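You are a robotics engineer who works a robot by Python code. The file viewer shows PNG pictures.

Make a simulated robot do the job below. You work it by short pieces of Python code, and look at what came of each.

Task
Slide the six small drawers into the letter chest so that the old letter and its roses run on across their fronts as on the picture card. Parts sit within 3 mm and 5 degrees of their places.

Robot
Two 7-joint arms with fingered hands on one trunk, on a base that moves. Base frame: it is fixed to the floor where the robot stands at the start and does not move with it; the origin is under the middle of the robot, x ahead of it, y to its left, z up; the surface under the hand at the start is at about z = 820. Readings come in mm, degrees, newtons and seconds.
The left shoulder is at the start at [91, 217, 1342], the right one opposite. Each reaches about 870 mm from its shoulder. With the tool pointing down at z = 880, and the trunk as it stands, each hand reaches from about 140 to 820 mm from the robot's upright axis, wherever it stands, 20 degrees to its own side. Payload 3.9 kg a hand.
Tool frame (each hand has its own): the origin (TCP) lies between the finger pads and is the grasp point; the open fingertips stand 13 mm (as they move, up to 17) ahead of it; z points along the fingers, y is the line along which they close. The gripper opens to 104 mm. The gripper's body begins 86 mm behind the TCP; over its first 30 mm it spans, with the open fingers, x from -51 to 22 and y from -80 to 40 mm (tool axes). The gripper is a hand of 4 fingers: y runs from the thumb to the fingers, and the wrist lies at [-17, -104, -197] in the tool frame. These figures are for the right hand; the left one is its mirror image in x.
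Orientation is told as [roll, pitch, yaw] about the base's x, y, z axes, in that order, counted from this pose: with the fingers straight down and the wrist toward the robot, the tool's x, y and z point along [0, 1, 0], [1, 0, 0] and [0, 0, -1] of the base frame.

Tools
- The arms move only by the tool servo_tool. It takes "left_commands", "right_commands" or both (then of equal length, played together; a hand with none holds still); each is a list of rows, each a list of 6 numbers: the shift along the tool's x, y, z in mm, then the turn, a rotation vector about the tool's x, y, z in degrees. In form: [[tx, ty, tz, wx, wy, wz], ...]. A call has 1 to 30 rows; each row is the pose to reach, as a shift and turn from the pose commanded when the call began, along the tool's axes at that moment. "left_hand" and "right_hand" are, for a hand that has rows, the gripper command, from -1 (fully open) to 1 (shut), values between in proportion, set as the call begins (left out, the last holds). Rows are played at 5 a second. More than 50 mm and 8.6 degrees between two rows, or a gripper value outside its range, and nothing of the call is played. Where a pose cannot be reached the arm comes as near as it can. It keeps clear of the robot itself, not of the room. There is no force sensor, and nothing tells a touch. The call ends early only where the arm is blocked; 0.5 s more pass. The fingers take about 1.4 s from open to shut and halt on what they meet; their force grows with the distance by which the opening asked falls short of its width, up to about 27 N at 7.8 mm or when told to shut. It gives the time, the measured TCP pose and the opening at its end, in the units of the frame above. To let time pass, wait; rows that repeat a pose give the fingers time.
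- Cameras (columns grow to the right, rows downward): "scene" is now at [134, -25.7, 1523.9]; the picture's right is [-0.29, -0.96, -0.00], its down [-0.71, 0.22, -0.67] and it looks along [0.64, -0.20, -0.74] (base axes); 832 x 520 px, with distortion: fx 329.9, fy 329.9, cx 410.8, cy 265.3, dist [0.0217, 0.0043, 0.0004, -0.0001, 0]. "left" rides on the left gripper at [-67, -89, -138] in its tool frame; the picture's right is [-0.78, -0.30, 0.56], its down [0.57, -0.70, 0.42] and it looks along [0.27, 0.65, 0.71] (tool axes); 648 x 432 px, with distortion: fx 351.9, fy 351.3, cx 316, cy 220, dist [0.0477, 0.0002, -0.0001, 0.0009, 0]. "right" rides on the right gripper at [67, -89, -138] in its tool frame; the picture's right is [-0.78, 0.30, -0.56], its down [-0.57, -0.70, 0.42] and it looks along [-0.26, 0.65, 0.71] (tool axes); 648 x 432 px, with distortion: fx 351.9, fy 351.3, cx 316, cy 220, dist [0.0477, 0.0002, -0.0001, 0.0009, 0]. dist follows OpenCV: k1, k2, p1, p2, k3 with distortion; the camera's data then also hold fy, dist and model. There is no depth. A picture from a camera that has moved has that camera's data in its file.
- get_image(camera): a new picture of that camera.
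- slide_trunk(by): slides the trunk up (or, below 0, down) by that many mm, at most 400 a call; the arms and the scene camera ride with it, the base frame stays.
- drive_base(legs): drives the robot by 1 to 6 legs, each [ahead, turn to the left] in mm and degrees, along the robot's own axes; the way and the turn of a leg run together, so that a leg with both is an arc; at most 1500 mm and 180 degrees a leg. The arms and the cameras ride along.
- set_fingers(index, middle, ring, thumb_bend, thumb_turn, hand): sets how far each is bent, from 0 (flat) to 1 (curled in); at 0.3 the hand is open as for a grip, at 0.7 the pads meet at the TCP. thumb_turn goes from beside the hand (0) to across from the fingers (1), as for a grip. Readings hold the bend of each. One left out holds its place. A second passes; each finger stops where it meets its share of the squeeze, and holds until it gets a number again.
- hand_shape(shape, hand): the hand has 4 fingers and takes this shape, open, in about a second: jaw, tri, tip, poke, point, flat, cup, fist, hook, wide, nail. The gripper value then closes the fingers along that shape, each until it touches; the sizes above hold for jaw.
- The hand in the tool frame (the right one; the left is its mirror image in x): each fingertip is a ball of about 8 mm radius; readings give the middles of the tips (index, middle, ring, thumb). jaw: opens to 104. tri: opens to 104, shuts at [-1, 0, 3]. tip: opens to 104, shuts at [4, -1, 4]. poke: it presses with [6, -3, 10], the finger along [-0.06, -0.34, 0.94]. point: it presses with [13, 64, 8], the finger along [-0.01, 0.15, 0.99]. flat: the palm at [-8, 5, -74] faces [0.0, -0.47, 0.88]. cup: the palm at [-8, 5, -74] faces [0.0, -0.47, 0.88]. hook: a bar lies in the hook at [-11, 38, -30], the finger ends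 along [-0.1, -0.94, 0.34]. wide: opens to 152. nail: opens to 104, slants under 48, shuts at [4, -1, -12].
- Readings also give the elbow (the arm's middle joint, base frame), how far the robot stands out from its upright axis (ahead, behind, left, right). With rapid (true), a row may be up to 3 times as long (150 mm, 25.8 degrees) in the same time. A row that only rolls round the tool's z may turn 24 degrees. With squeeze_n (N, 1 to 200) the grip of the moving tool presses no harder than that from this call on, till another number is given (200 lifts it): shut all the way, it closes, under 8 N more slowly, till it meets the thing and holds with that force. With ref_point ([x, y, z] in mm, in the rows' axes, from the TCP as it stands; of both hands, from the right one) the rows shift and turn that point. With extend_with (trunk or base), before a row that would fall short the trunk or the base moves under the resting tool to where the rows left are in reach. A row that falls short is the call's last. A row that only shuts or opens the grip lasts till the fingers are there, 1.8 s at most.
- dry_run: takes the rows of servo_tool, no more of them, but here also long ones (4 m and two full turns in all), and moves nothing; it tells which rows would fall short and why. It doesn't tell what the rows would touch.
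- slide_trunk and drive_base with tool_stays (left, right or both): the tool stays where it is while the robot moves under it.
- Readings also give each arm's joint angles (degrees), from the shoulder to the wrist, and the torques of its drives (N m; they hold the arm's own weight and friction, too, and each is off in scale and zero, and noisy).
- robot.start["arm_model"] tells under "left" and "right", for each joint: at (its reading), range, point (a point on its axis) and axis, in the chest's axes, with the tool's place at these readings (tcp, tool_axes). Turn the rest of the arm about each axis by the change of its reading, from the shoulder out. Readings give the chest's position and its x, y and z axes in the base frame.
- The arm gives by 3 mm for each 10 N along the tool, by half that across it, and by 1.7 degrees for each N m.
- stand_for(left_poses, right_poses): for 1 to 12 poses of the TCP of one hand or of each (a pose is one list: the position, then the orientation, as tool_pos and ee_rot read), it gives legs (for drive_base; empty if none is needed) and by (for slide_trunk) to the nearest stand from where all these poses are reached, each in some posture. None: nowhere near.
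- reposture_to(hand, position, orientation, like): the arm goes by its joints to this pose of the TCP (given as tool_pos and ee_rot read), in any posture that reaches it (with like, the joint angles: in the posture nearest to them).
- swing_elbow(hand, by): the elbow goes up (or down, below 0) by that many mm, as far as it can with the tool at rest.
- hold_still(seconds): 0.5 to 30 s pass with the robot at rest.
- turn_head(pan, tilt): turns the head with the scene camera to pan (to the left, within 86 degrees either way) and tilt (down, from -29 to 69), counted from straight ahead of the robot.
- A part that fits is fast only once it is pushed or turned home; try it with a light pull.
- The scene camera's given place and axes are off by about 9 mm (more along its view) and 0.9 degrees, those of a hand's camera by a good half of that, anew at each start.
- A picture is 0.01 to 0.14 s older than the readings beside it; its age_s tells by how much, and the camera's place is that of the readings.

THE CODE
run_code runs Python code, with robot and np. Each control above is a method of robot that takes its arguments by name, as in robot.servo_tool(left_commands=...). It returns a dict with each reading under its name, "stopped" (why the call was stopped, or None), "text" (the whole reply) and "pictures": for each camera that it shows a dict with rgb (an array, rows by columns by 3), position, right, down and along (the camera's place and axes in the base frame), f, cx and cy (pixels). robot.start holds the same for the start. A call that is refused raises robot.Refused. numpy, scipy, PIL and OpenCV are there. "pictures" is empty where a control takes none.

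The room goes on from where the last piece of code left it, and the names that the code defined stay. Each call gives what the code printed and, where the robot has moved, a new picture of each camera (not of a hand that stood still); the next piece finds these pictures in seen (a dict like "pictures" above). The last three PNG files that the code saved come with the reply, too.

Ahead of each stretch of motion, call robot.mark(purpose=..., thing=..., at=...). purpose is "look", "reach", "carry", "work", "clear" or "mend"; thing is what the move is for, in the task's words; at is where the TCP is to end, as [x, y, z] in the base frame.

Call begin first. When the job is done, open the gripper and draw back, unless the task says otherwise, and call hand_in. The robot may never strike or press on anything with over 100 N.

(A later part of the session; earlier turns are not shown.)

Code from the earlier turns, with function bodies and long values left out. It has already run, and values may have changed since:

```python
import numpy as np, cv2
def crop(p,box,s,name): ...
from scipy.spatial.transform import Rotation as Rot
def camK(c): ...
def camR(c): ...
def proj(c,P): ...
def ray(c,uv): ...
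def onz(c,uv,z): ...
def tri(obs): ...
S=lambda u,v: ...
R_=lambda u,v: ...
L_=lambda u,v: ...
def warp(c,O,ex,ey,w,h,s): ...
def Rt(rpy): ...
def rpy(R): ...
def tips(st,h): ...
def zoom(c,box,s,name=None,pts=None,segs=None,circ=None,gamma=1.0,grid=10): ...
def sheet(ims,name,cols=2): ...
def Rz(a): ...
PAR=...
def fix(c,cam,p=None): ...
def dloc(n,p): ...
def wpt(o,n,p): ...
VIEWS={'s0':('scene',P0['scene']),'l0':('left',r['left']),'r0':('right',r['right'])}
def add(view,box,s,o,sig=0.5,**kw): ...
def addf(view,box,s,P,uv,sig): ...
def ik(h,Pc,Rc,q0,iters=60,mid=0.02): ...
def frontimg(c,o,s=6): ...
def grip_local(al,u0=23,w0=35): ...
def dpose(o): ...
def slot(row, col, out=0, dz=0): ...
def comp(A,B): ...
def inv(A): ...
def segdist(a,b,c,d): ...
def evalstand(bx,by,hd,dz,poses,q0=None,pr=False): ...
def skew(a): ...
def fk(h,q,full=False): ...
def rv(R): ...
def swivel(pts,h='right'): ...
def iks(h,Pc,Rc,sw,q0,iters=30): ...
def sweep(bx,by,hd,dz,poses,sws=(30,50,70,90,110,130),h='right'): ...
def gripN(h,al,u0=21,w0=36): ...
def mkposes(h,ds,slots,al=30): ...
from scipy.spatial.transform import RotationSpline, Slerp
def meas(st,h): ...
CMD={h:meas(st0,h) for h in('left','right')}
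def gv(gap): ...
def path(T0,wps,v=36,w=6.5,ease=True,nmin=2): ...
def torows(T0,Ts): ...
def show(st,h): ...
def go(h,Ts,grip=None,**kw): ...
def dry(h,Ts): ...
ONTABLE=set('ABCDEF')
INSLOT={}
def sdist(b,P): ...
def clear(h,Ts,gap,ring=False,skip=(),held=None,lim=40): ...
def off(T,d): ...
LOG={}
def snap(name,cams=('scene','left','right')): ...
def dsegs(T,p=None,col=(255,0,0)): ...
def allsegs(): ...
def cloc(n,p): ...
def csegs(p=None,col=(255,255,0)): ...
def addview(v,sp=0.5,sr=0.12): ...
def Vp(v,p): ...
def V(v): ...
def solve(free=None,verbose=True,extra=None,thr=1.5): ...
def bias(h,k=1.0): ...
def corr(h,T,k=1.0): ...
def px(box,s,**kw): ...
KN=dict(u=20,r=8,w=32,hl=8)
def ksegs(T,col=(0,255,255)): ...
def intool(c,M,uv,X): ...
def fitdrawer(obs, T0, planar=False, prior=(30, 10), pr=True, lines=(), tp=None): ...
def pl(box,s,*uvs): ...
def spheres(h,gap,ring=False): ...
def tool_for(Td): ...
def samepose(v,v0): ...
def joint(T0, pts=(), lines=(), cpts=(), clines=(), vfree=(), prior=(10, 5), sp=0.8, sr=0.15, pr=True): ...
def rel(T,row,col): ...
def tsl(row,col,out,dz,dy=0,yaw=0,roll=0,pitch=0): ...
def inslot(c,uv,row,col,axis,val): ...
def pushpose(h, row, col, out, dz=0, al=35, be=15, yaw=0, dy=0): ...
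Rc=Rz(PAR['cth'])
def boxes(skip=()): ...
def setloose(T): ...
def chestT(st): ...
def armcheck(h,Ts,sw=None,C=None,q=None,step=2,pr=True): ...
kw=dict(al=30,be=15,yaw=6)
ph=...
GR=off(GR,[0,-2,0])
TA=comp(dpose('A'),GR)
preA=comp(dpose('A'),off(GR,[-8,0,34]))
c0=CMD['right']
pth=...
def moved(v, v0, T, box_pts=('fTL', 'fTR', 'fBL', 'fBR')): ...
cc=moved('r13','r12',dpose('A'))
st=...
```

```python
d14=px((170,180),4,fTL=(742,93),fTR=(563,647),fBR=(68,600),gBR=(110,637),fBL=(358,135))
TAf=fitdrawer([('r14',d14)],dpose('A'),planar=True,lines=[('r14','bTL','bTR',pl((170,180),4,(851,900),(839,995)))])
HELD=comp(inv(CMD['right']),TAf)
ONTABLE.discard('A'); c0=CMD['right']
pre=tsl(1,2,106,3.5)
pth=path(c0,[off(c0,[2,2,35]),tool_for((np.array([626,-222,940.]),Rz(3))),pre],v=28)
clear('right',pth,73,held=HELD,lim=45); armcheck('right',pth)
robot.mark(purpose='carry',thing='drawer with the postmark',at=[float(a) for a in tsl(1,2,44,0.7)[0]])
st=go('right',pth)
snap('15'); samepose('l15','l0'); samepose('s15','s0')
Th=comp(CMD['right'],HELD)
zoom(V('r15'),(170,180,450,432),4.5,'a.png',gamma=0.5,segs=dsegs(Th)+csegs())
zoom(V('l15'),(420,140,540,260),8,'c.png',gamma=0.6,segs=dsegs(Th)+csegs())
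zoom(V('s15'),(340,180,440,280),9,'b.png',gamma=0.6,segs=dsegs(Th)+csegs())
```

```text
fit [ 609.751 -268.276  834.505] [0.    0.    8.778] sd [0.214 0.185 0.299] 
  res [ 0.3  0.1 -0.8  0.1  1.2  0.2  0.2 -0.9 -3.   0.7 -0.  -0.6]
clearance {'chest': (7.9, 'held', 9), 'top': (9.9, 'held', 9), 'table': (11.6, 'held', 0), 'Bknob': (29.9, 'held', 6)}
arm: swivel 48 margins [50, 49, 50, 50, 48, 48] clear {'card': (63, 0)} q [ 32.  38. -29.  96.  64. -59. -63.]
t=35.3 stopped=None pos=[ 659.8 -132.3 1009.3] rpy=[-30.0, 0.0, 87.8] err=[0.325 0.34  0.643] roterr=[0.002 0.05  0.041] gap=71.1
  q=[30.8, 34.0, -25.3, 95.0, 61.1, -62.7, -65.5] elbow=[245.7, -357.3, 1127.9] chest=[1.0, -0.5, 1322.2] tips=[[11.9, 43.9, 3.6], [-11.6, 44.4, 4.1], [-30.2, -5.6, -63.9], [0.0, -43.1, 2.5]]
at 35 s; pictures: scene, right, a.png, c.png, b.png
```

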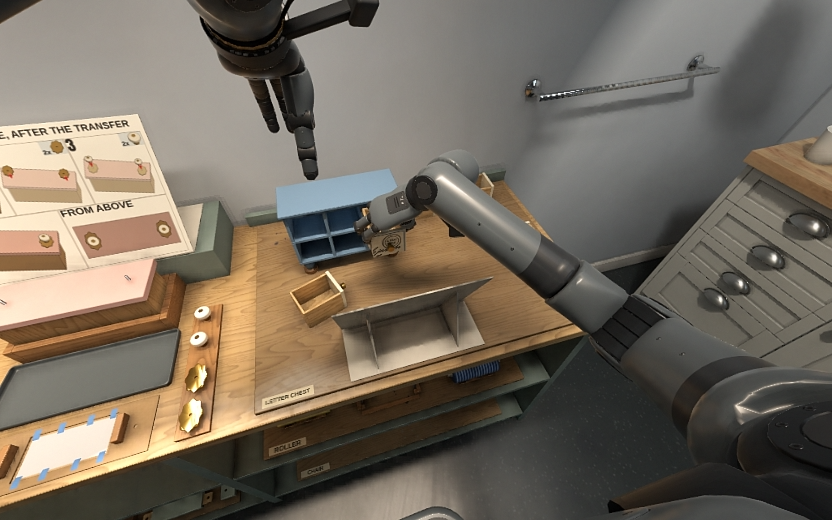

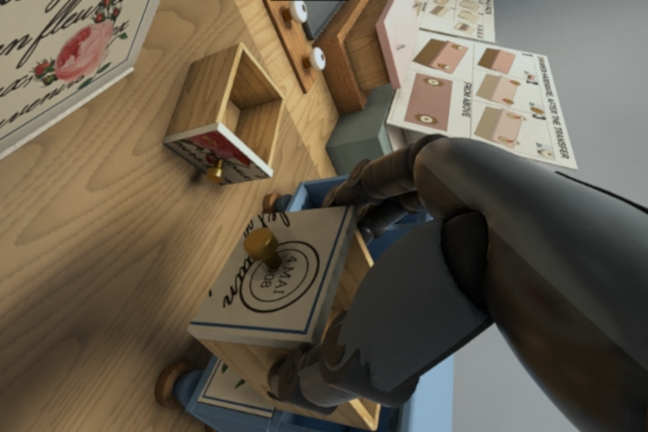

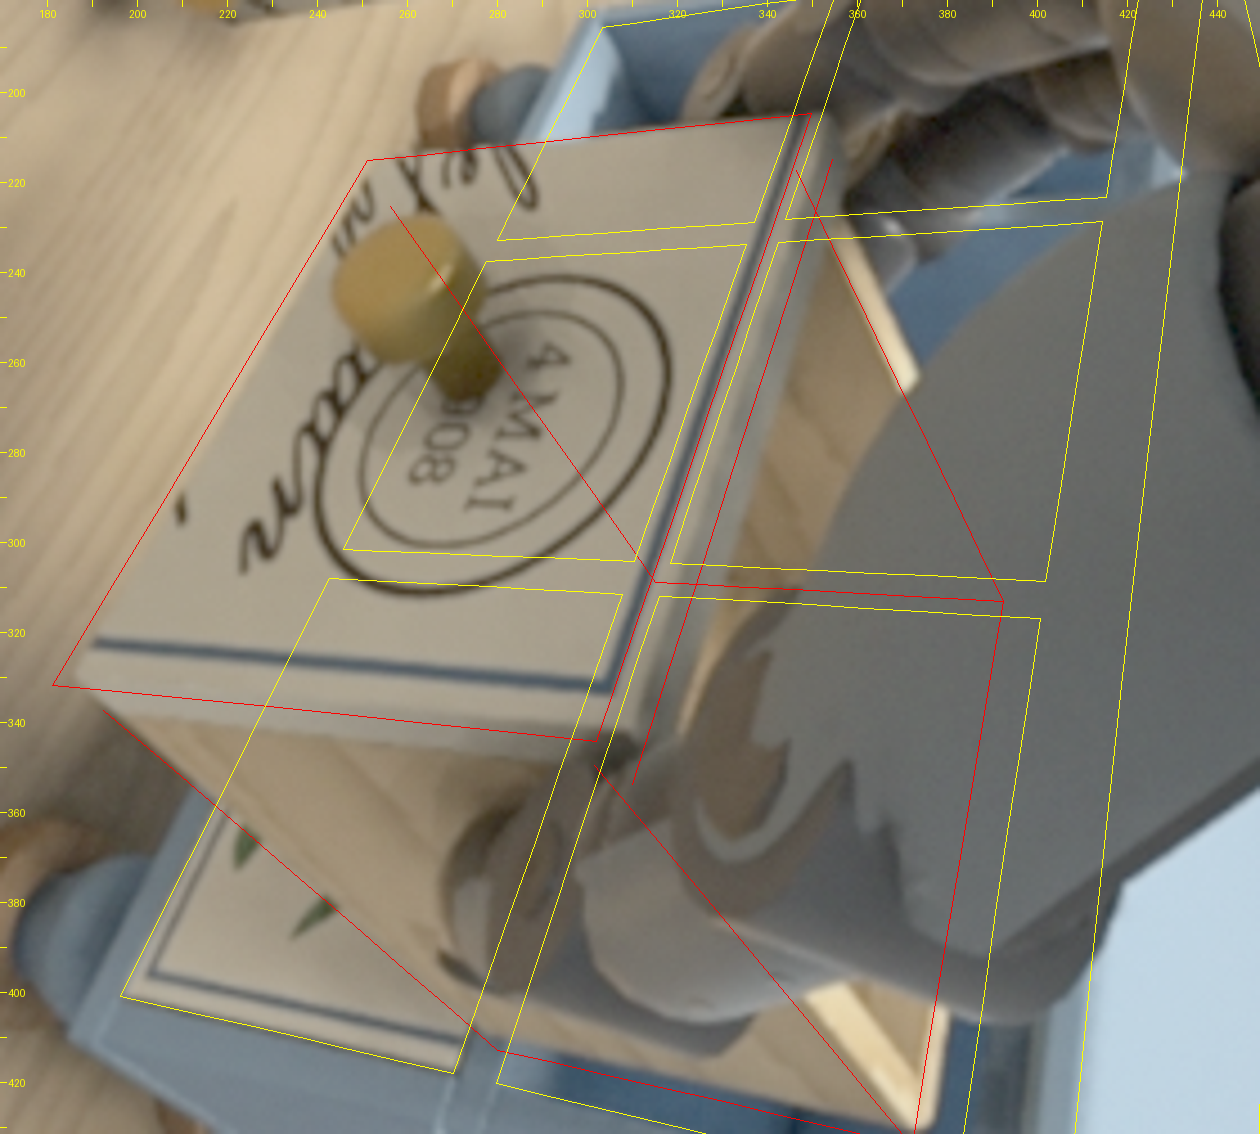

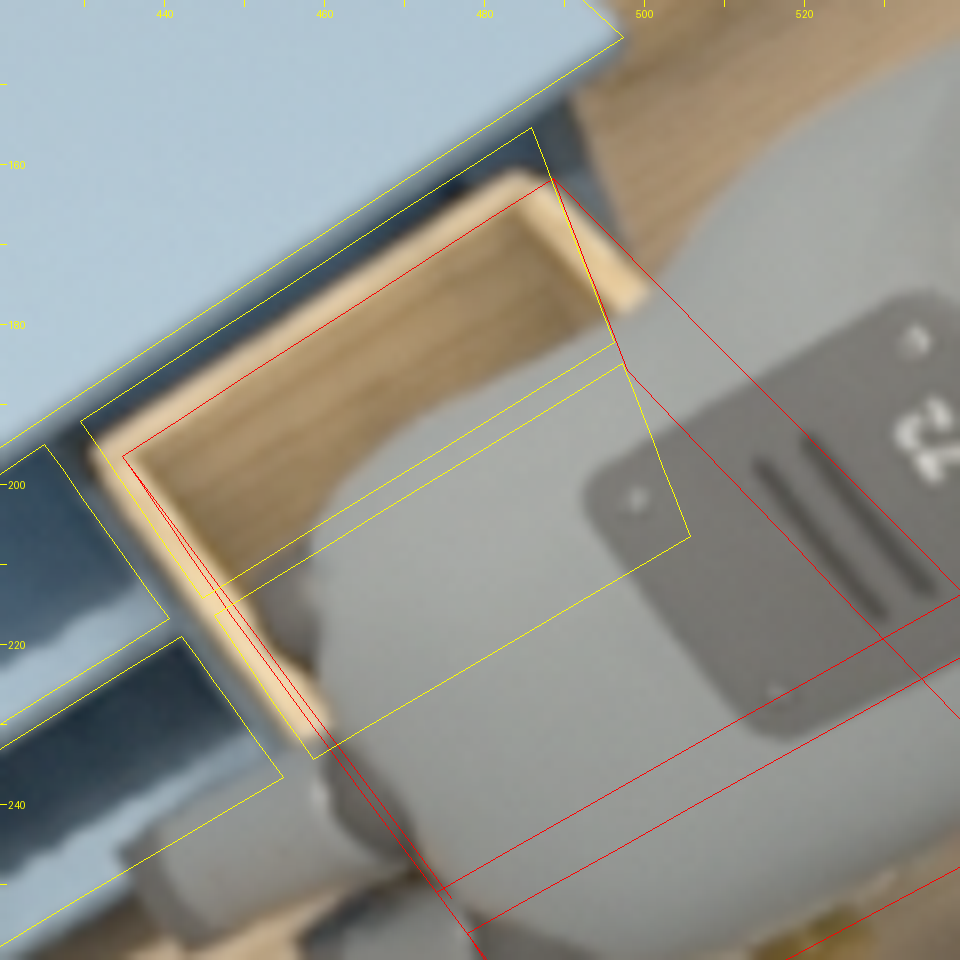

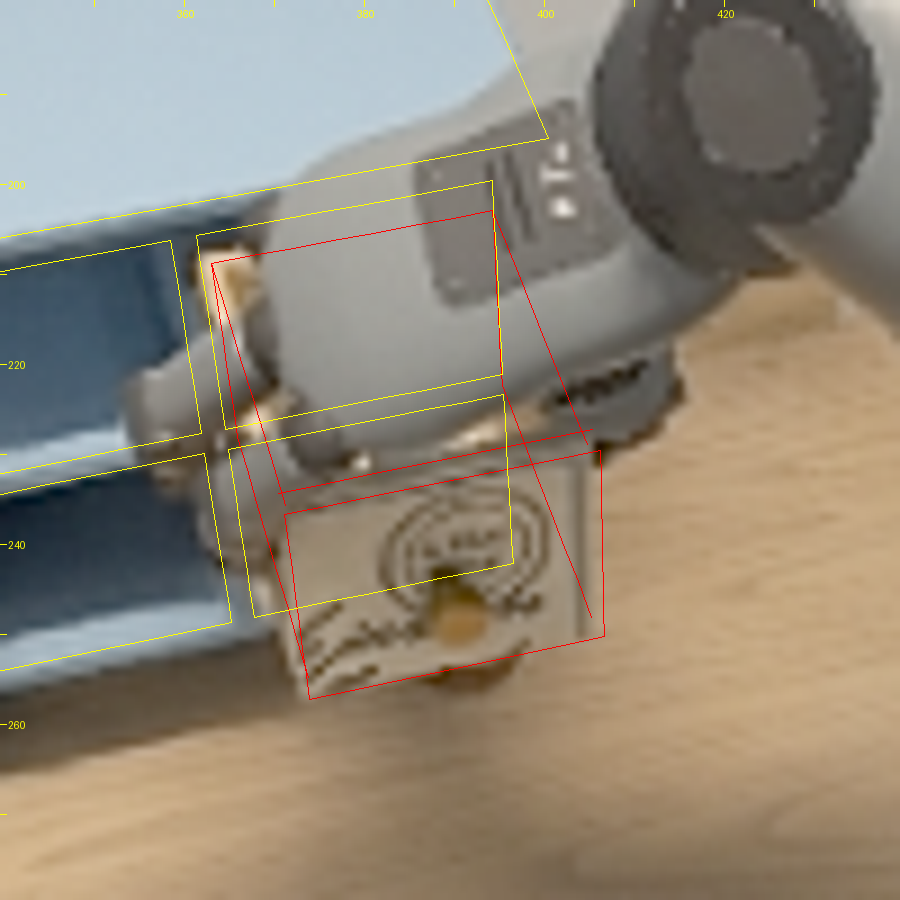

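```python
b=(170,180)
T15=joint(Th,pts=[('r15',d14),('l15',px((420,140),8,bTL=(86,450),bTR=(517,165))),('s15',px((340,180),9,bTL=(198,253),fBL=(297,697)))],
 lines=[('r15','bTL','bTR',pl(b,4.5,(951,1015),(936,1120))),('l15',(8,36.56,59.7),'bTL',pl((420,140),8,(200,612),(285,728))),('l15',(8,-36.56,59.7),'bTR',pl((420,140),8,(640,280))),
        ('r15','bBR','bTR',pl(b,4.5,(600,1066),(850,1121)))],
 vfree=['r15'])
rel(T15,1,2)
zoom(V('r15'),(170,300,450,432),5,'a.png',gamma=0.5)
zoom(V('r15'),(170,300,450,432),5,'b.png',gamma=0.5,segs=dsegs(T15)+csegs())
```

```text
sd [0.768 0.483 1.015 0.258 0.245 0.206] views [ 0.08   0.117 -0.099  1.716 -0.306  1.314] 
  res [ 0.3  0.3 -0.   0.1  0.8  0.1 -0.2 -0.9 -3.4  0.6  0.7  0.1  0.5  0.9 -0.3 -0.3 -0.4 -1.   0.4  0.1 -0.8 -0.8  1.   0.3  0.1]
front [-104.357    3.267    7.226] rear [-6.213  3.158  7.033] rpy [-0.196  0.113 -0.063]
at 35 s; pictures: a.png, b.png
```

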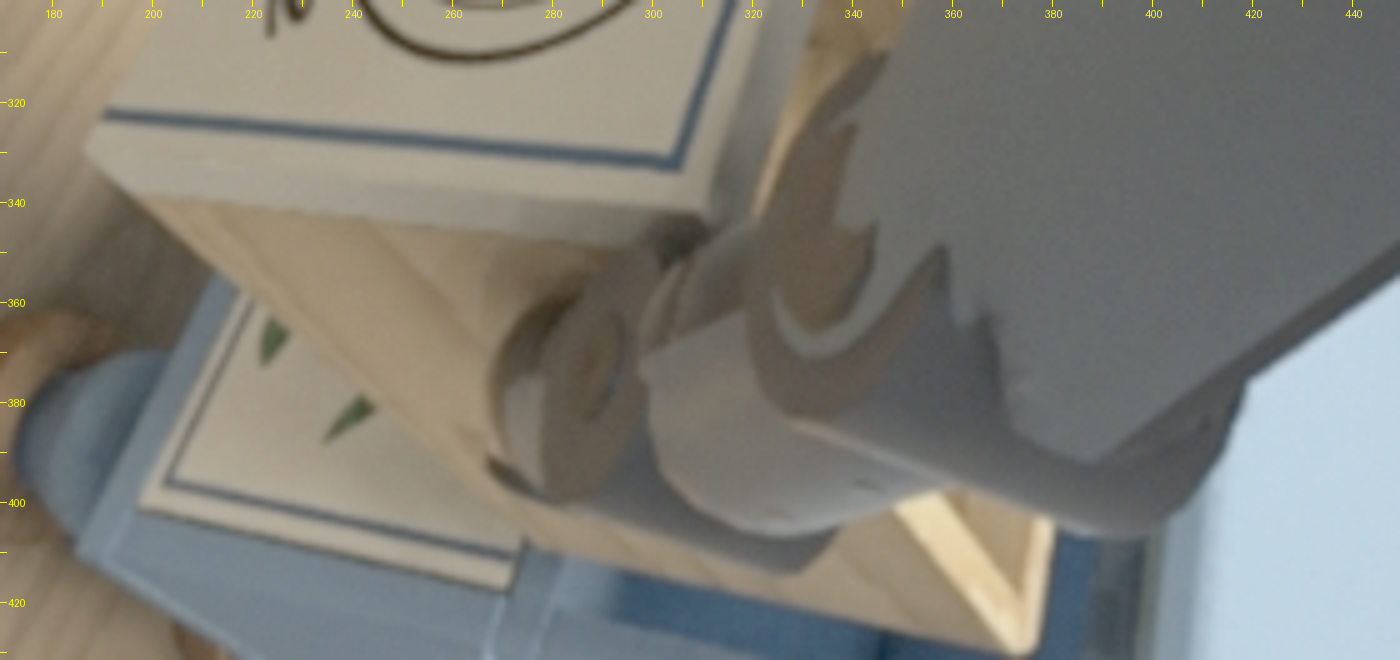

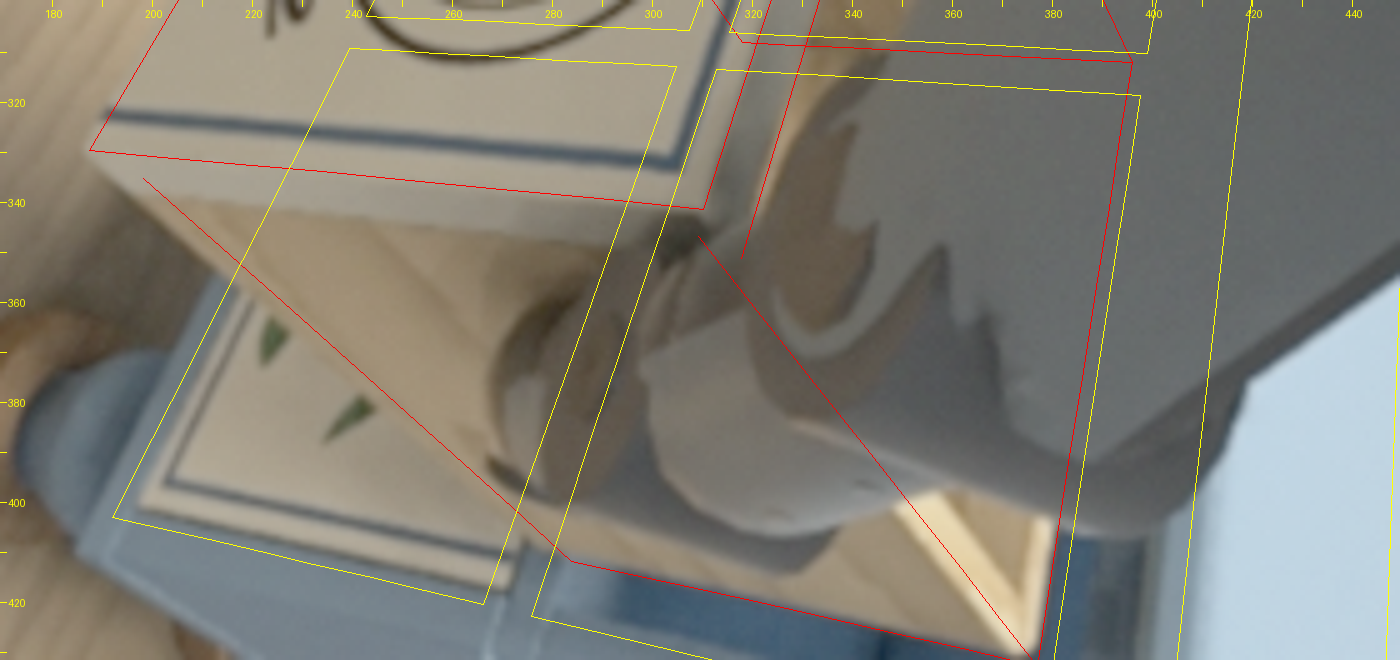

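```python
b2=(170,300)
T15=joint(Th,pts=[('r15',d14),('l15',px((420,140),8,bTL=(86,450),bTR=(517,165))),('s15',px((340,180),9,bTL=(198,253),fBL=(297,697)))],
 lines=[('r15','bTL','bTR',pl(b,4.5,(951,1015),(936,1120))),('l15',(8,36.56,59.7),'bTL',pl((420,140),8,(200,612),(285,728))),('l15',(8,-36.56,59.7),'bTR',pl((420,140),8,(640,280))),
        ('r15','bBR','bTR',pl(b,4.5,(600,1066),(850,1121)))],
 cpts=[('r15',px(b2,5,o02BR=(138,508),o02TR=(509,594),o12BR=(553,608),botFR=(75,552)))],
 clines=[('r15','o12TL','o12TR',pl(b2,5,(1098,540),(1080,655))),('r15','topFL','topFR',pl(b2,5,(1205,520),(1190,655)))],
 vfree=['r15'],sp=1.2)
rel(T15,1,2)
zoom(V('r15'),(170,300,450,432),5,'b.png',gamma=0.5,segs=dsegs(T15)+csegs())
```

```text
sd [0.668 0.357 0.502 0.241 0.247 0.218] views [-0.077 -0.216  0.077  0.819  0.204  1.803] 
  res [ 0.2  0.5 -0.1  0.   1.4  0.1  0.3 -1.  -3.2  0.8  1.8  0.3  1.4  1.2  0.2  0.4  0.1 -0.6  0.4  0.1 -1.5 -1.4  0.7  0.6  0.4 -1.   0.2 -0.9  0.4 -0.2 -0.1
 -0.1 -0.2 -0.9 -0.6  1.4  1.6]
front [-103.991    2.419    5.045] rear [-5.848  2.061  4.48 ] rpy [-0.338  0.329 -0.209]
at 35 s; pictures: b.png
```

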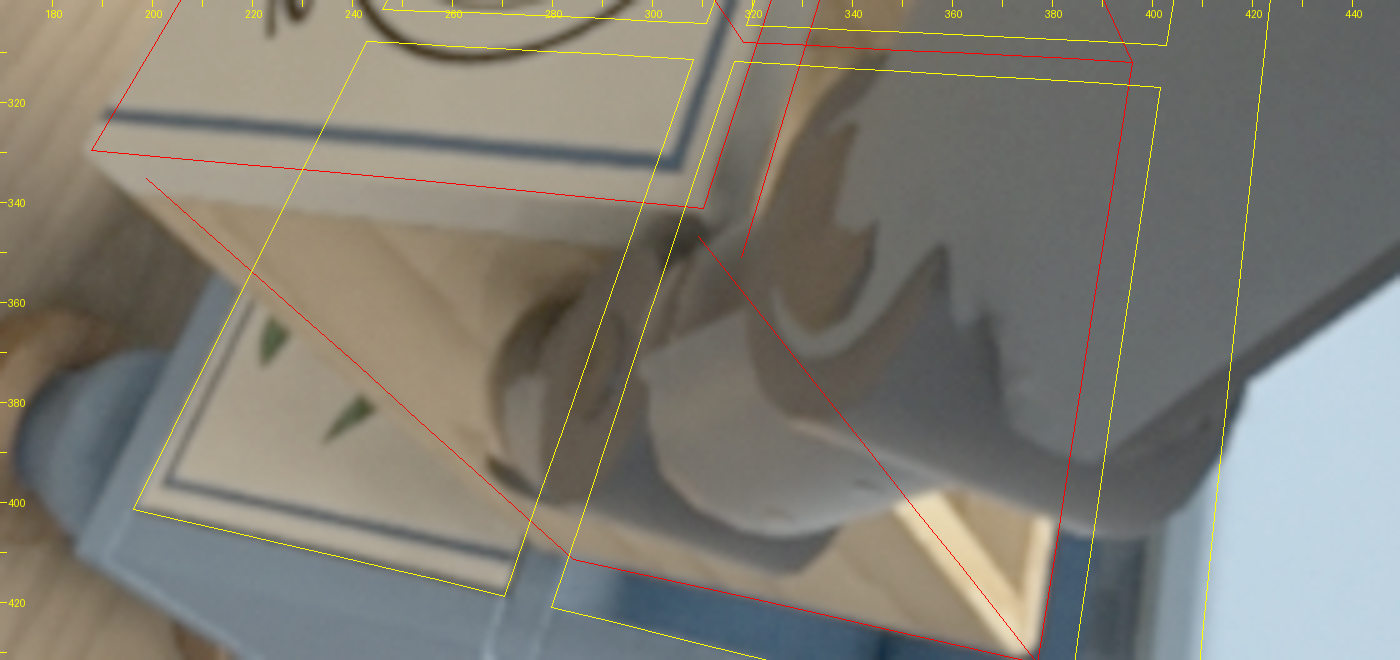

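```python
HELD=comp(inv(CMD['right']),T15)
ins=[tsl(1,2,o,dz,-0.4) for o,dz in((103,3.7),(100,3.5),(93,3.3),(83,3),(72,2.6),(61,2.2),(52,1.6),(47,1.0),(45,0.7))]
clear('right',ins,73,lim=40)
st=go('right',ins)
snap('16'); samepose('l16','l0'); samepose('s16','s0')
Th=comp(CMD['right'],HELD)
zoom(V('r16'),(160,100,560,432),3,'a.png',gamma=0.5,segs=dsegs(Th)+csegs())
print(st['right_joint torques'],LOG['15']['right_joint torques'])
```

```text
clearance {'chest': (4.6, 'mid', 8), 'top': (2.2, 'ringc', 8)}
t=37.3 stopped=None pos=[ 717.3 -136.1 1007.4] rpy=[-30.3, -0.3, 87.7] err=[-0.781  1.411  2.972] roterr=[-0.036  0.08  -0.267] gap=70.3
  q=[40.8, 30.1, -26.2, 77.5, 65.7, -60.8, -73.6] elbow=[291.2, -330.8, 1154.3] chest=[-1.0, 0.2, 1323.2] tips=[[11.9, 43.9, 3.6], [-11.4, 44.5, 4.2], [-30.2, -5.6, -63.9], [1.1, -43.8, 3.2]]
[15.88, 5.25, 5.75, 5.4, -0.44, 0.48, 0.01] [15.38, 5.3, 7.97, 6.56, -0.28, 0.65, 0.0]
at 37 s; pictures: scene, right, a.png
```

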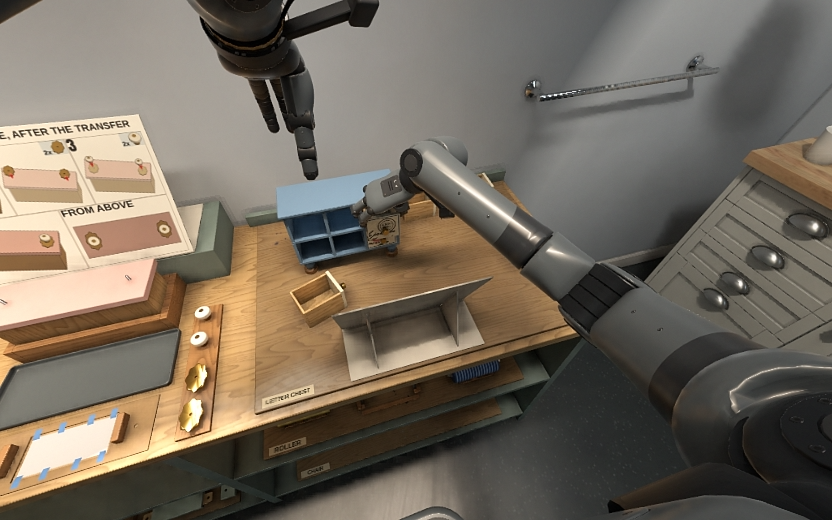

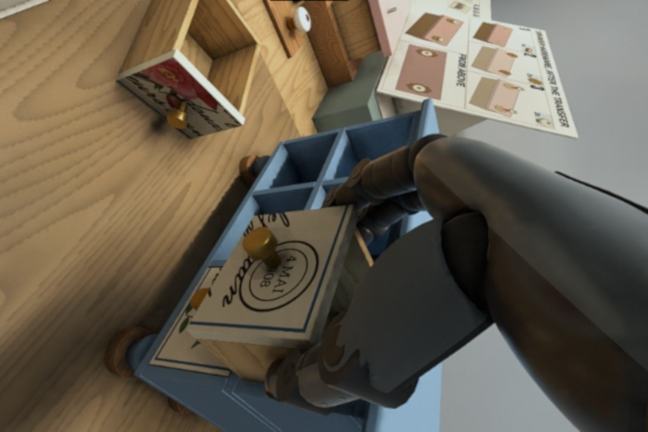

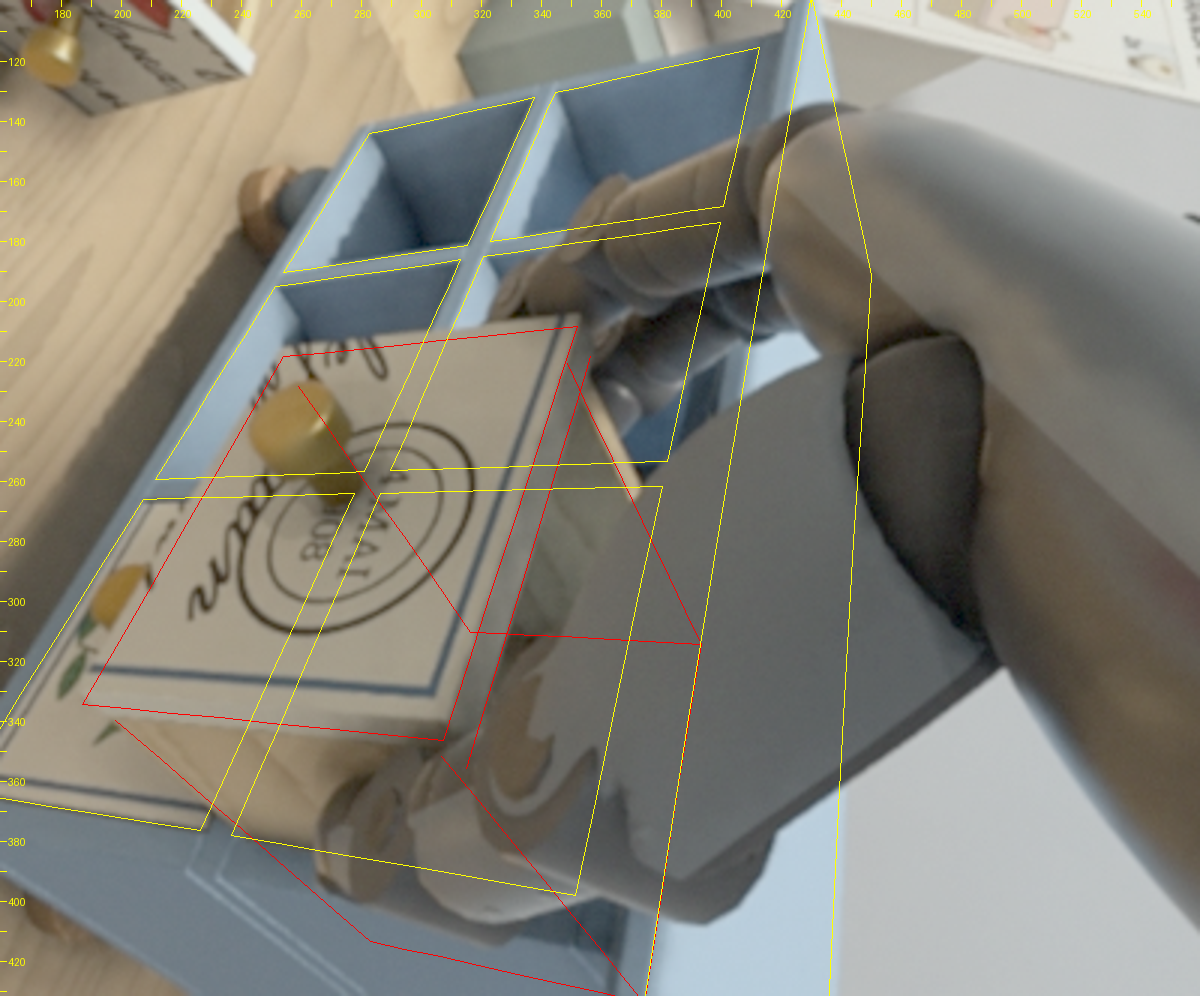

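```python
def withdraw(h,row,col,out,kw):
    s=1 if h=='right' else -1; c0=CMD[h]; Rc=Rz(PAR['cth'])
    p1=pushpose(h,row,col,out+7,-2.5,**kw); k2=dict(kw); k2['be']=kw['be']*0.6
    mid=pushpose(h,row,col,out+8,5,dy=36*s,**k2)
    wps=[off(c0,Rc@[-3,-2*s,4]),(c0[0]+Rc@[-32,-3*s,8],Slerp([0,1],Rot.from_matrix([c0[1],mid[1]]))(0.5).as_matrix()),mid,p1]
    pth=[c0]+path(c0,wps,v=20,w=4)
    setloose(slot(row,col,out)); clear(h,pth,96,lim=40); armcheck(h,pth); setloose(None)
    clear(h,[pushpose(h,row,col,o,**kw) for o in(44,20,0)],96)
    return pth
kw=dict(al=33,be=12,yaw=0)
pth=withdraw('right',1,2,45,kw)
robot.mark(purpose='reach',thing='knob of the postmark drawer',at=[float(a) for a in pth[-1][0]])
st=go('right',pth,grip=gv(98))
snap('17'); samepose('l17','l0'); samepose('s17','s0')
zoom(V('r17'),(240,160,460,380),4,'a.png',gamma=0.5,segs=dsegs(slot(1,2,45))+ksegs(slot(1,2,45)),circ=tips(st,'right'))
zoom(V('l17'),(420,140,580,280),5,'c.png',gamma=0.6,segs=dsegs(slot(1,2,45))+ksegs(slot(1,2,45)),circ=tips(st,'right'))
```

```text
clearance {'chest': (4.5, 'mid', 0), 'top': (2.2, 'ringc', 0), 'dr': (2.7, 'idx', 1), 'drknob': (6.5, 'mid', 8)}
arm: swivel 41 margins [53, 53, 49, 46, 47] clear {} q [ 27.  35. -23.  97.  52. -68. -70.]
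clearance {'chest': (17.4, 'ringc', 2), 'top': (11.5, 'ringc', 2)}
t=44.3 stopped=None pos=[ 652.4 -188.4  997.4] rpy=[-32.9, 11.8, 88.2] err=[0.84  1.041 0.731] roterr=[ 0.203  0.091 -0.005] gap=94.1
  q=[28.8, 40.0, -27.8, 98.4, 55.4, -64.4, -67.1] elbow=[234.4, -382.5, 1139.0] chest=[0.6, 0.4, 1322.5] tips=[[11.9, 55.5, 4.4], [-11.6, 58.0, 3.6], [-30.3, -6.4, -54.6], [-0.4, -58.1, 2.8]]
at 44 s; pictures: scene, right, a.png, c.png
```

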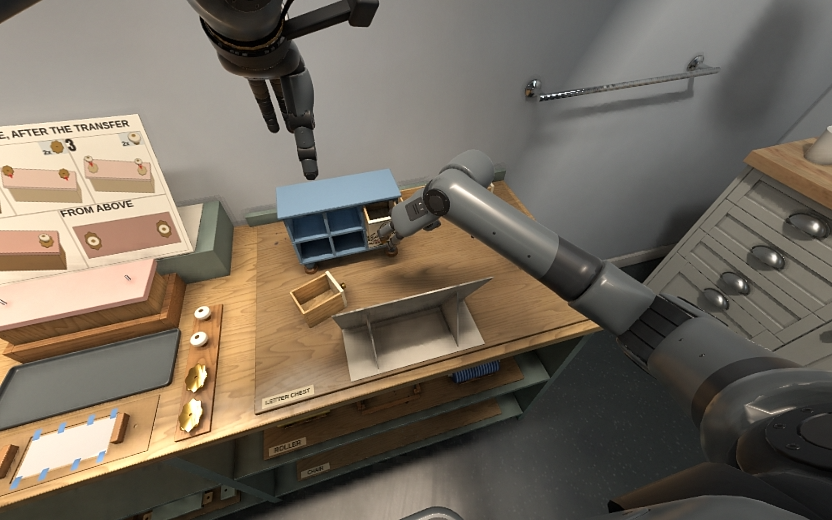

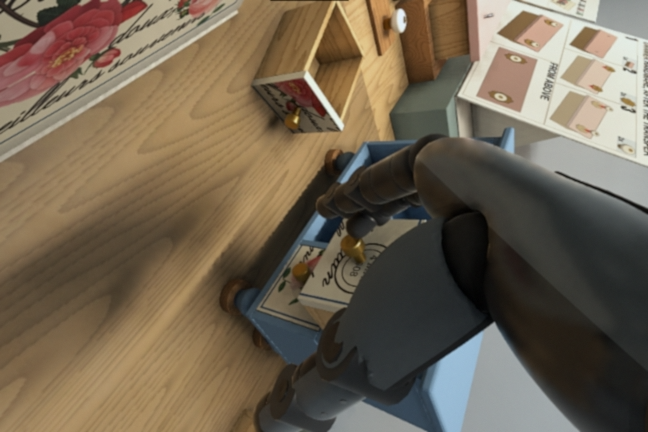

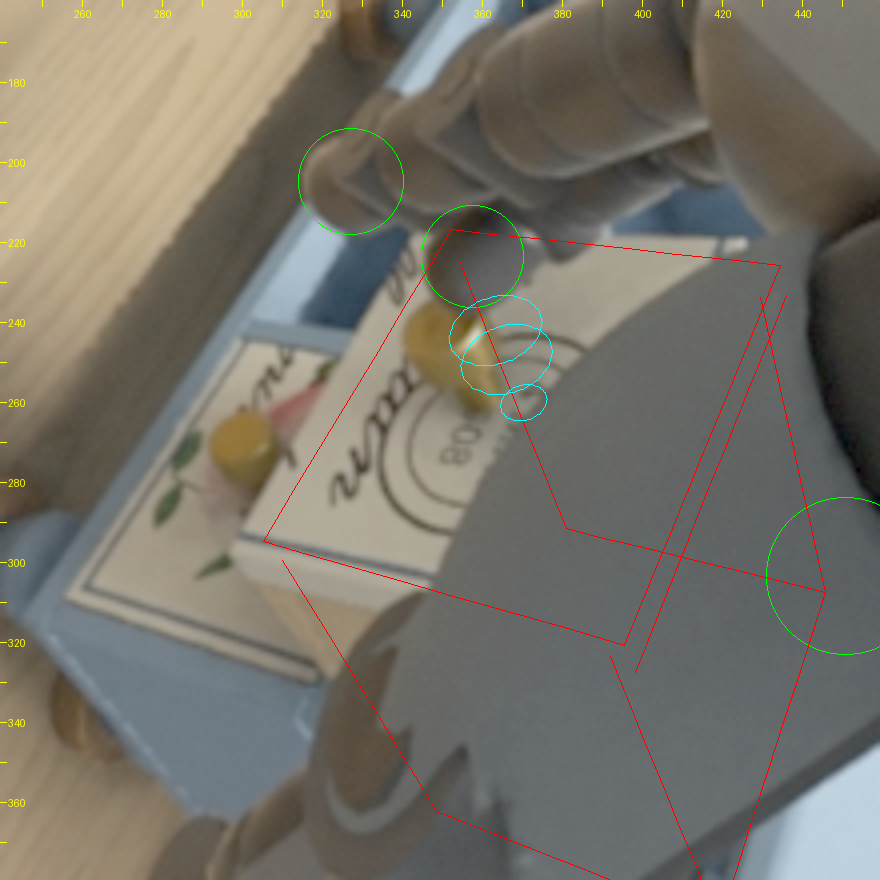

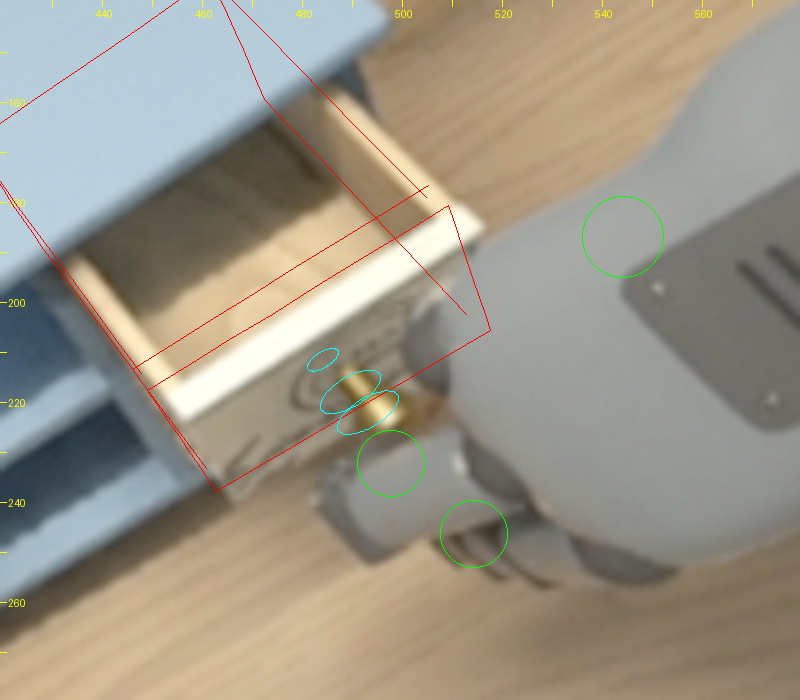

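```python
T17=joint(slot(1,2,45),pts=[('l17',px((420,140),5,fTL=(187,420),fTR=(484,226),fBL=(233,503))),('r17',px((240,160),4,fBR=(232,555),fBL=(412,238)))],prior=(8,8))
Q=rel(T17,1,2); kn=Q[0]+Q[1]@[-KN['u'],0,KN['w']]; print('knob',kn,'tip',(tips(st,'right')[1]-slot(1,2)[0])@Rc)
ph=[pushpose('right',1,2,o,dz,dy=dy,**kw) for o,dz,dy in((49,-5,-3),(43,-4,-3),(35,-2,-2.5),(26,-1,-2),(18,-0.5,-2),(11,-0.5,-2),(5,-0.5,-2),(1.5,-0.5,-2),(-0.7,-0.5,-2))]
robot.mark(purpose='work',thing='push the postmark drawer home',at=[float(a) for a in ph[-1][0]])
st=go('right',ph)
snap('18'); samepose('l18','l0'); samepose('s18','s0')
zoom(V('r18'),(220,160,440,400),4,'a.png',gamma=0.5,segs=ksegs(slot(1,2,0)),circ=tips(st,'right'))
zoom(V('l18'),(410,140,540,250),7,'c.png',gamma=0.6)
print(st['right_joint torques'],LOG['17']['right_joint torques'])
```

```text
sd [1.05  0.591 0.919 0.697 0.747 0.792] views [] 
  res [-0.1  0.1 -0.5  0.4  0.5 -1.3 -0.6  0.4  0.6 -0.7]
front [-44.159  -3.181  -6.503] rear [53.19   0.671  5.358] rpy [-0.37  -6.942  2.266]
knob [-66.083  -3.842  23.062] tip [-76.618   3.191  30.644]
t=46.4 stopped=None pos=[ 703.5 -191.8  999.1] rpy=[-32.7, 12.0, 88.4] err=[-0.67   1.31   0.431] roterr=[0.009 0.293 0.153] gap=93.6
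  q=[38.1, 36.2, -29.4, 83.7, 59.0, -63.4, -73.2] elbow=[275.3, -357.7, 1157.9] chest=[-1.3, -0.0, 1322.4] tips=[[11.9, 55.5, 4.4], [-11.6, 56.2, 3.7], [-30.3, -6.4, -54.6], [-0.4, -58.1, 2.8]]
[20.32, 5.92, 8.82, 6.08, -0.91, 1.59, -0.03] [15.08, 6.75, 8.02, 5.19, -0.72, 0.4, -0.01]
at 46 s; pictures: scene, right, a.png, c.png
```

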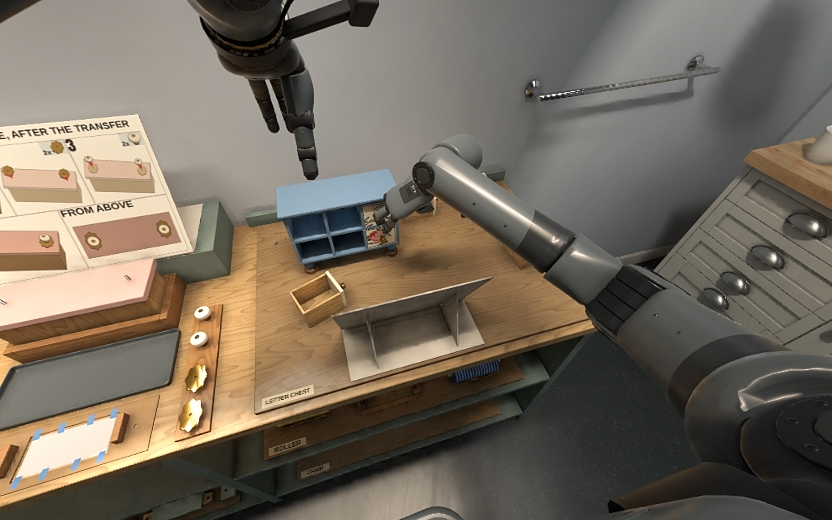

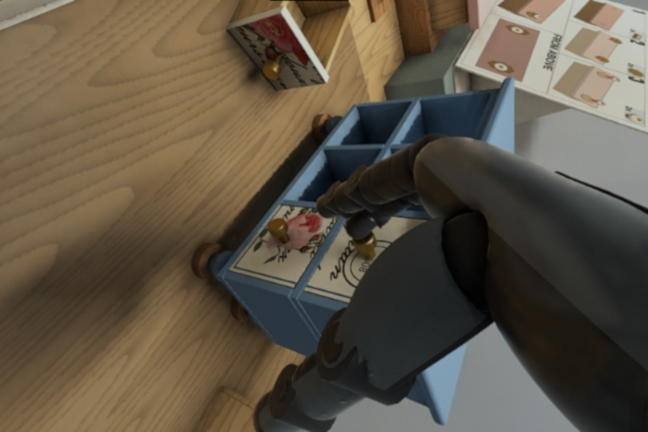

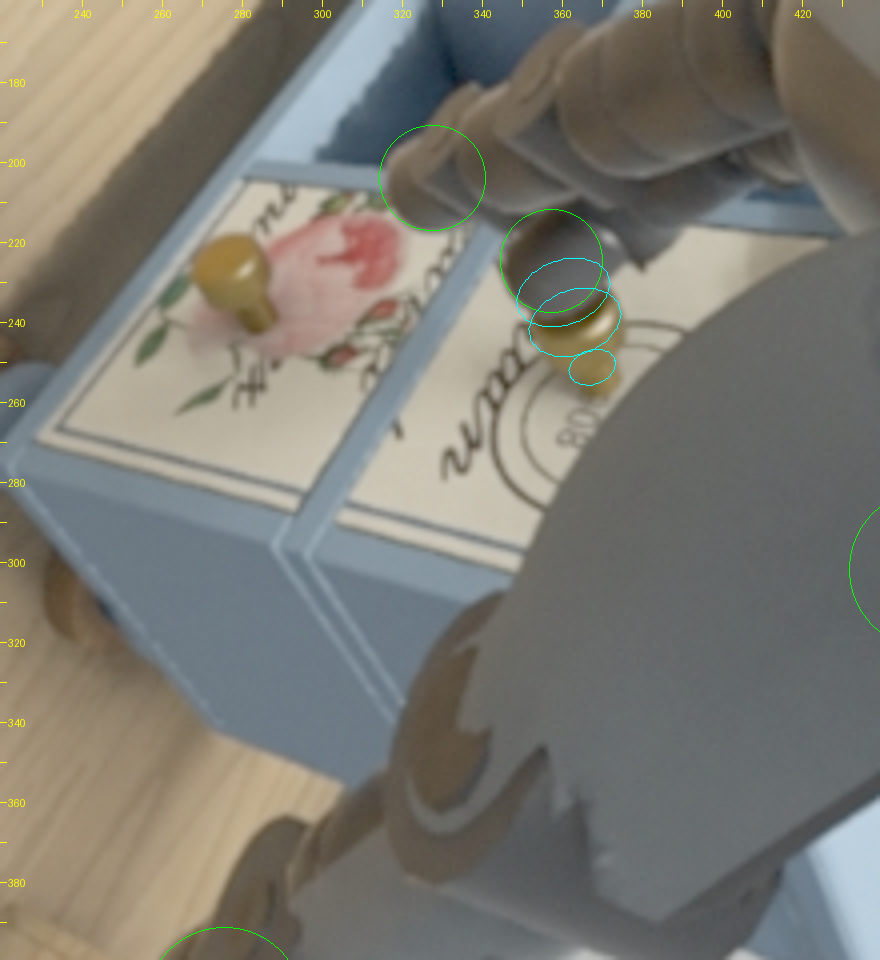

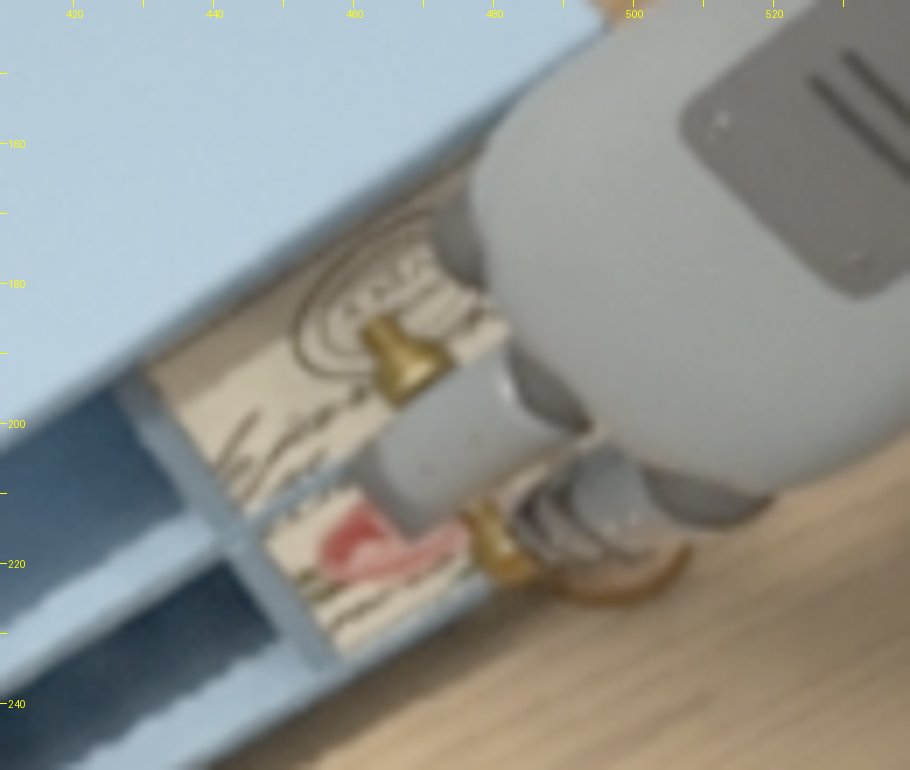

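```python
INSLOT['A']=(1,2)
def shift(v0,v1,box):
    a=np.asarray(VIEWS[v0][1]['rgb'],np.float32).mean(2)[box[1]:box[3],box[0]:box[2]]; b=np.asarray(VIEWS[v1][1]['rgb'],np.float32).mean(2)[box[1]:box[3],box[0]:box[2]]
    M=np.eye(2,3,dtype=np.float32); cv2.findTransformECC(a,b,M,cv2.MOTION_TRANSLATION); return M[:,2]
print('chest',shift('l0','l18',(300,190,420,295)),'top right',shift('l0','l18',(420,90,462,125)),'D',shift('l0','l18',(365,295,470,395)))
def gripM(h,al,u0=23,w0=44):
    a=np.radians(al); z=np.array([np.sin(a),0,-np.cos(a)]); y=np.array([0,-1. if h=='right' else 1.,0])
    return np.array([u0,0,w0]),np.array([np.cross(y,z),y,z]).T
GL=off(gripN('left',30,21.5,47),[0,2,0]); GM=off(gripM('left',25,25,46),[0,-2,0])
PL={o:comp(dpose(o),GL) for o in 'DEF'}; PL['Cm']=comp(dpose('C'),GM)
for row,col in((0,1),(0,0),(1,0),(1,1)):
    PL[f'pre{row}{col}']=comp(slot(row,col,106,3),GL); PL[f'push{row}{col}']=pushpose('left',row,col,0,al=33,be=12)
for row,col in((0,0),(1,0),(1,1)): PL[f'Mpre{row}{col}']=comp(slot(row,col,106,3),GM)
KT=(wpt('card','TL',PAR),wpt('card','TR',PAR))
sweep(85,-430,-40,60,PL,h='left')
sweep(85,0,0,0,{k:PL[k] for k in('D','pre01','push01')},h='left')
```

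```text
chest [-0.073 -0.551] top right [-0.143 -0.209] D [-0.211 -0.315]
stand 85 -430 -40 60
D        | 30: m  32 q6  -51 c  51 | 50: m  34 q6  -53 c  60 | 70: m  26 q6  -54 c  72 | 90: m  21 q6  -54 c  86 | 110: m  19 q6  -52 c  99 | 130: m  22 q6  -49 c 107 q4 92
E        | 30: m  38 q6  -54 c 147 | 50: m  41 q6  -56 c 163 | 70: m  45 q6  -55 c 188 | 90: m  48 q6  -53 c 217 | 110: m  50 q6  -50 c 243 | 130: m  34 q6  -45 c 266 q4 54
F        | 30: ----  216 | 50: ----  118 | 70: ----  168 | 90: ----  216 | 110: ----  260 | 130: ----  294 q4 5
Cm       | 30: m  32 q6  -83 c 103 | 50: m  41 q6  -74 c 129 | 70: m  50 q6  -65 c 163 | 90: m  50 q6  -57 c 200 | 110: m  31 q6  -50 c 231 | 130: m   9 q6  -46 c 254 q4 65
pre01    | 30: m  24 q6  -91 c  95 | 50: m  35 q6  -80 c 105 | 70: m  25 q6  -68 c 118 | 90: m  17 q6  -58 c 130 | 110: m  11 q6  -50 c 139 | 130: m   5 q6  -47 c 145 q4 76
push01   | 30: m  32 q6  -83 c 109 | 50: m  39 q6  -73 c 120 | 70: m  31 q6  -63 c 135 | 90: m  24 q6  -54 c 150 | 110: m  19 q6  -46 c 164 | 130: m  13 q6  -42 c 173 q4 68
pre00    | 30: m  21 q6  -94 c 116 | 50: m  29 q6  -86 c 128 | 70: m  31 q6  -78 c 142 | 90: m  25 q6  -71 c 155 | 110: m  22 q6  -66 c 166 | 130: m   9 q6  -64 c 173 q4 53
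push00   | 30: m  24 q6  -82 c 145 | 50: m  26 q6  -77 c 151 | 70: m  25 q6  -72 c 159 | 90: m  23 q6  -68 c 169 | 110: m  20 q6  -65 c 177 | 130: m  16 q6  -63 c 184 q4 36
pre10    | 30: m  14 q6 -101 c 157 | 50: m  25 q6  -90 c 175 | 70: m  23 q6  -81 c 194 | 90: m  14 q6  -72 c 211 | 110: m   7 q6  -66 c 223 | 130: m   1 q6  -63 c 229 q4 65
push10   | 30: m  24 q6  -91 c 173 | 50: m  32 q6  -83 c 188 | 70: m  30 q6  -75 c 205 | 90: m  23 q6  -68 c 222 | 110: m  18 q6  -62 c 236 | 130: m  14 q6  -59 c 245 q4 53
pre11    | 30: m  18 q6  -97 c 143 | 50: m  31 q6  -84 c 160 | 70: m  19 q6  -72 c 177 | 90: m   9 q6  -60 c 191 | 110: m  -1 q6  -51 c 198 | 130: m -10 q6  -47 c 199 q4 86
push11   | 30: m  25 q6  -90 c 148 | 50: m  35 q6  -79 c 168 | 70: m  24 q6  -67 c 188 | 90: m  14 q6  -56 c 207 | 110: m   6 q6  -47 c 220 | 130: m  -2 q6  -42 c 227 q4 78
Mpre00   | 30: m  32 q6  -60 c  81 | 50: m  30 q6  -61 c  92 | 70: m  21 q6  -60 c 104 | 90: m  14 q6  -58 c 114 | 110: m   8 q6  -54 c 122 | 130: m  -8 q6  -49 c 124 q4 99
Mpre10   | 30: m  34 q6  -71 c 133 | 50: m  27 q6  -71 c 149 | 70: m  16 q6  -68 c 165 | 90: m   5 q6  -64 c 176 | 110: m  -5 q6  -58 c 179 | 130: m -18 q6  -50 c 179 q4 109
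Mpre11   | 30: m  29 q6  -78 c 134 | 50: m  27 q6  -79 c 149 | 70: m  17 q6  -78 c 166 | 90: m   8 q6  -75 c 177 | 110: m  -3 q6  -69 c 179 | 130: m -18 q6  -61 c 179 q4 119
stand 85 0 0 0
D        | 30: m  17 q6  -98 c  53 | 50: m  15 q6 -100 c  68 | 70: m  17 q6  -98 c  86 | 90: m  22 q6  -93 c 100 | 110: m  29 q6  -86 c 107 | 130: m  22 q6  -77 c 109 q4 72
pre01    | 30: m  40 q6  -56 c 130 | 50: m  47 q6  -46 c 141 | 70: m  46 q6  -35 c 146 | 90: m  47 q6  -22 c 146 | 110: m  33 q6   -8 c 146 | 130: ----    8 q4 91
push01   | 30: m  38 q6  -61 c 155 | 50: m  50 q6  -52 c 170 | 70: m  53 q6  -43 c 180 | 90: m  53 q6  -31 c 183 | 110: m  38 q6  -19 c 183 | 130: ----    1 q4 90
at 46 s; pictures: none, as the robot has not moved
```

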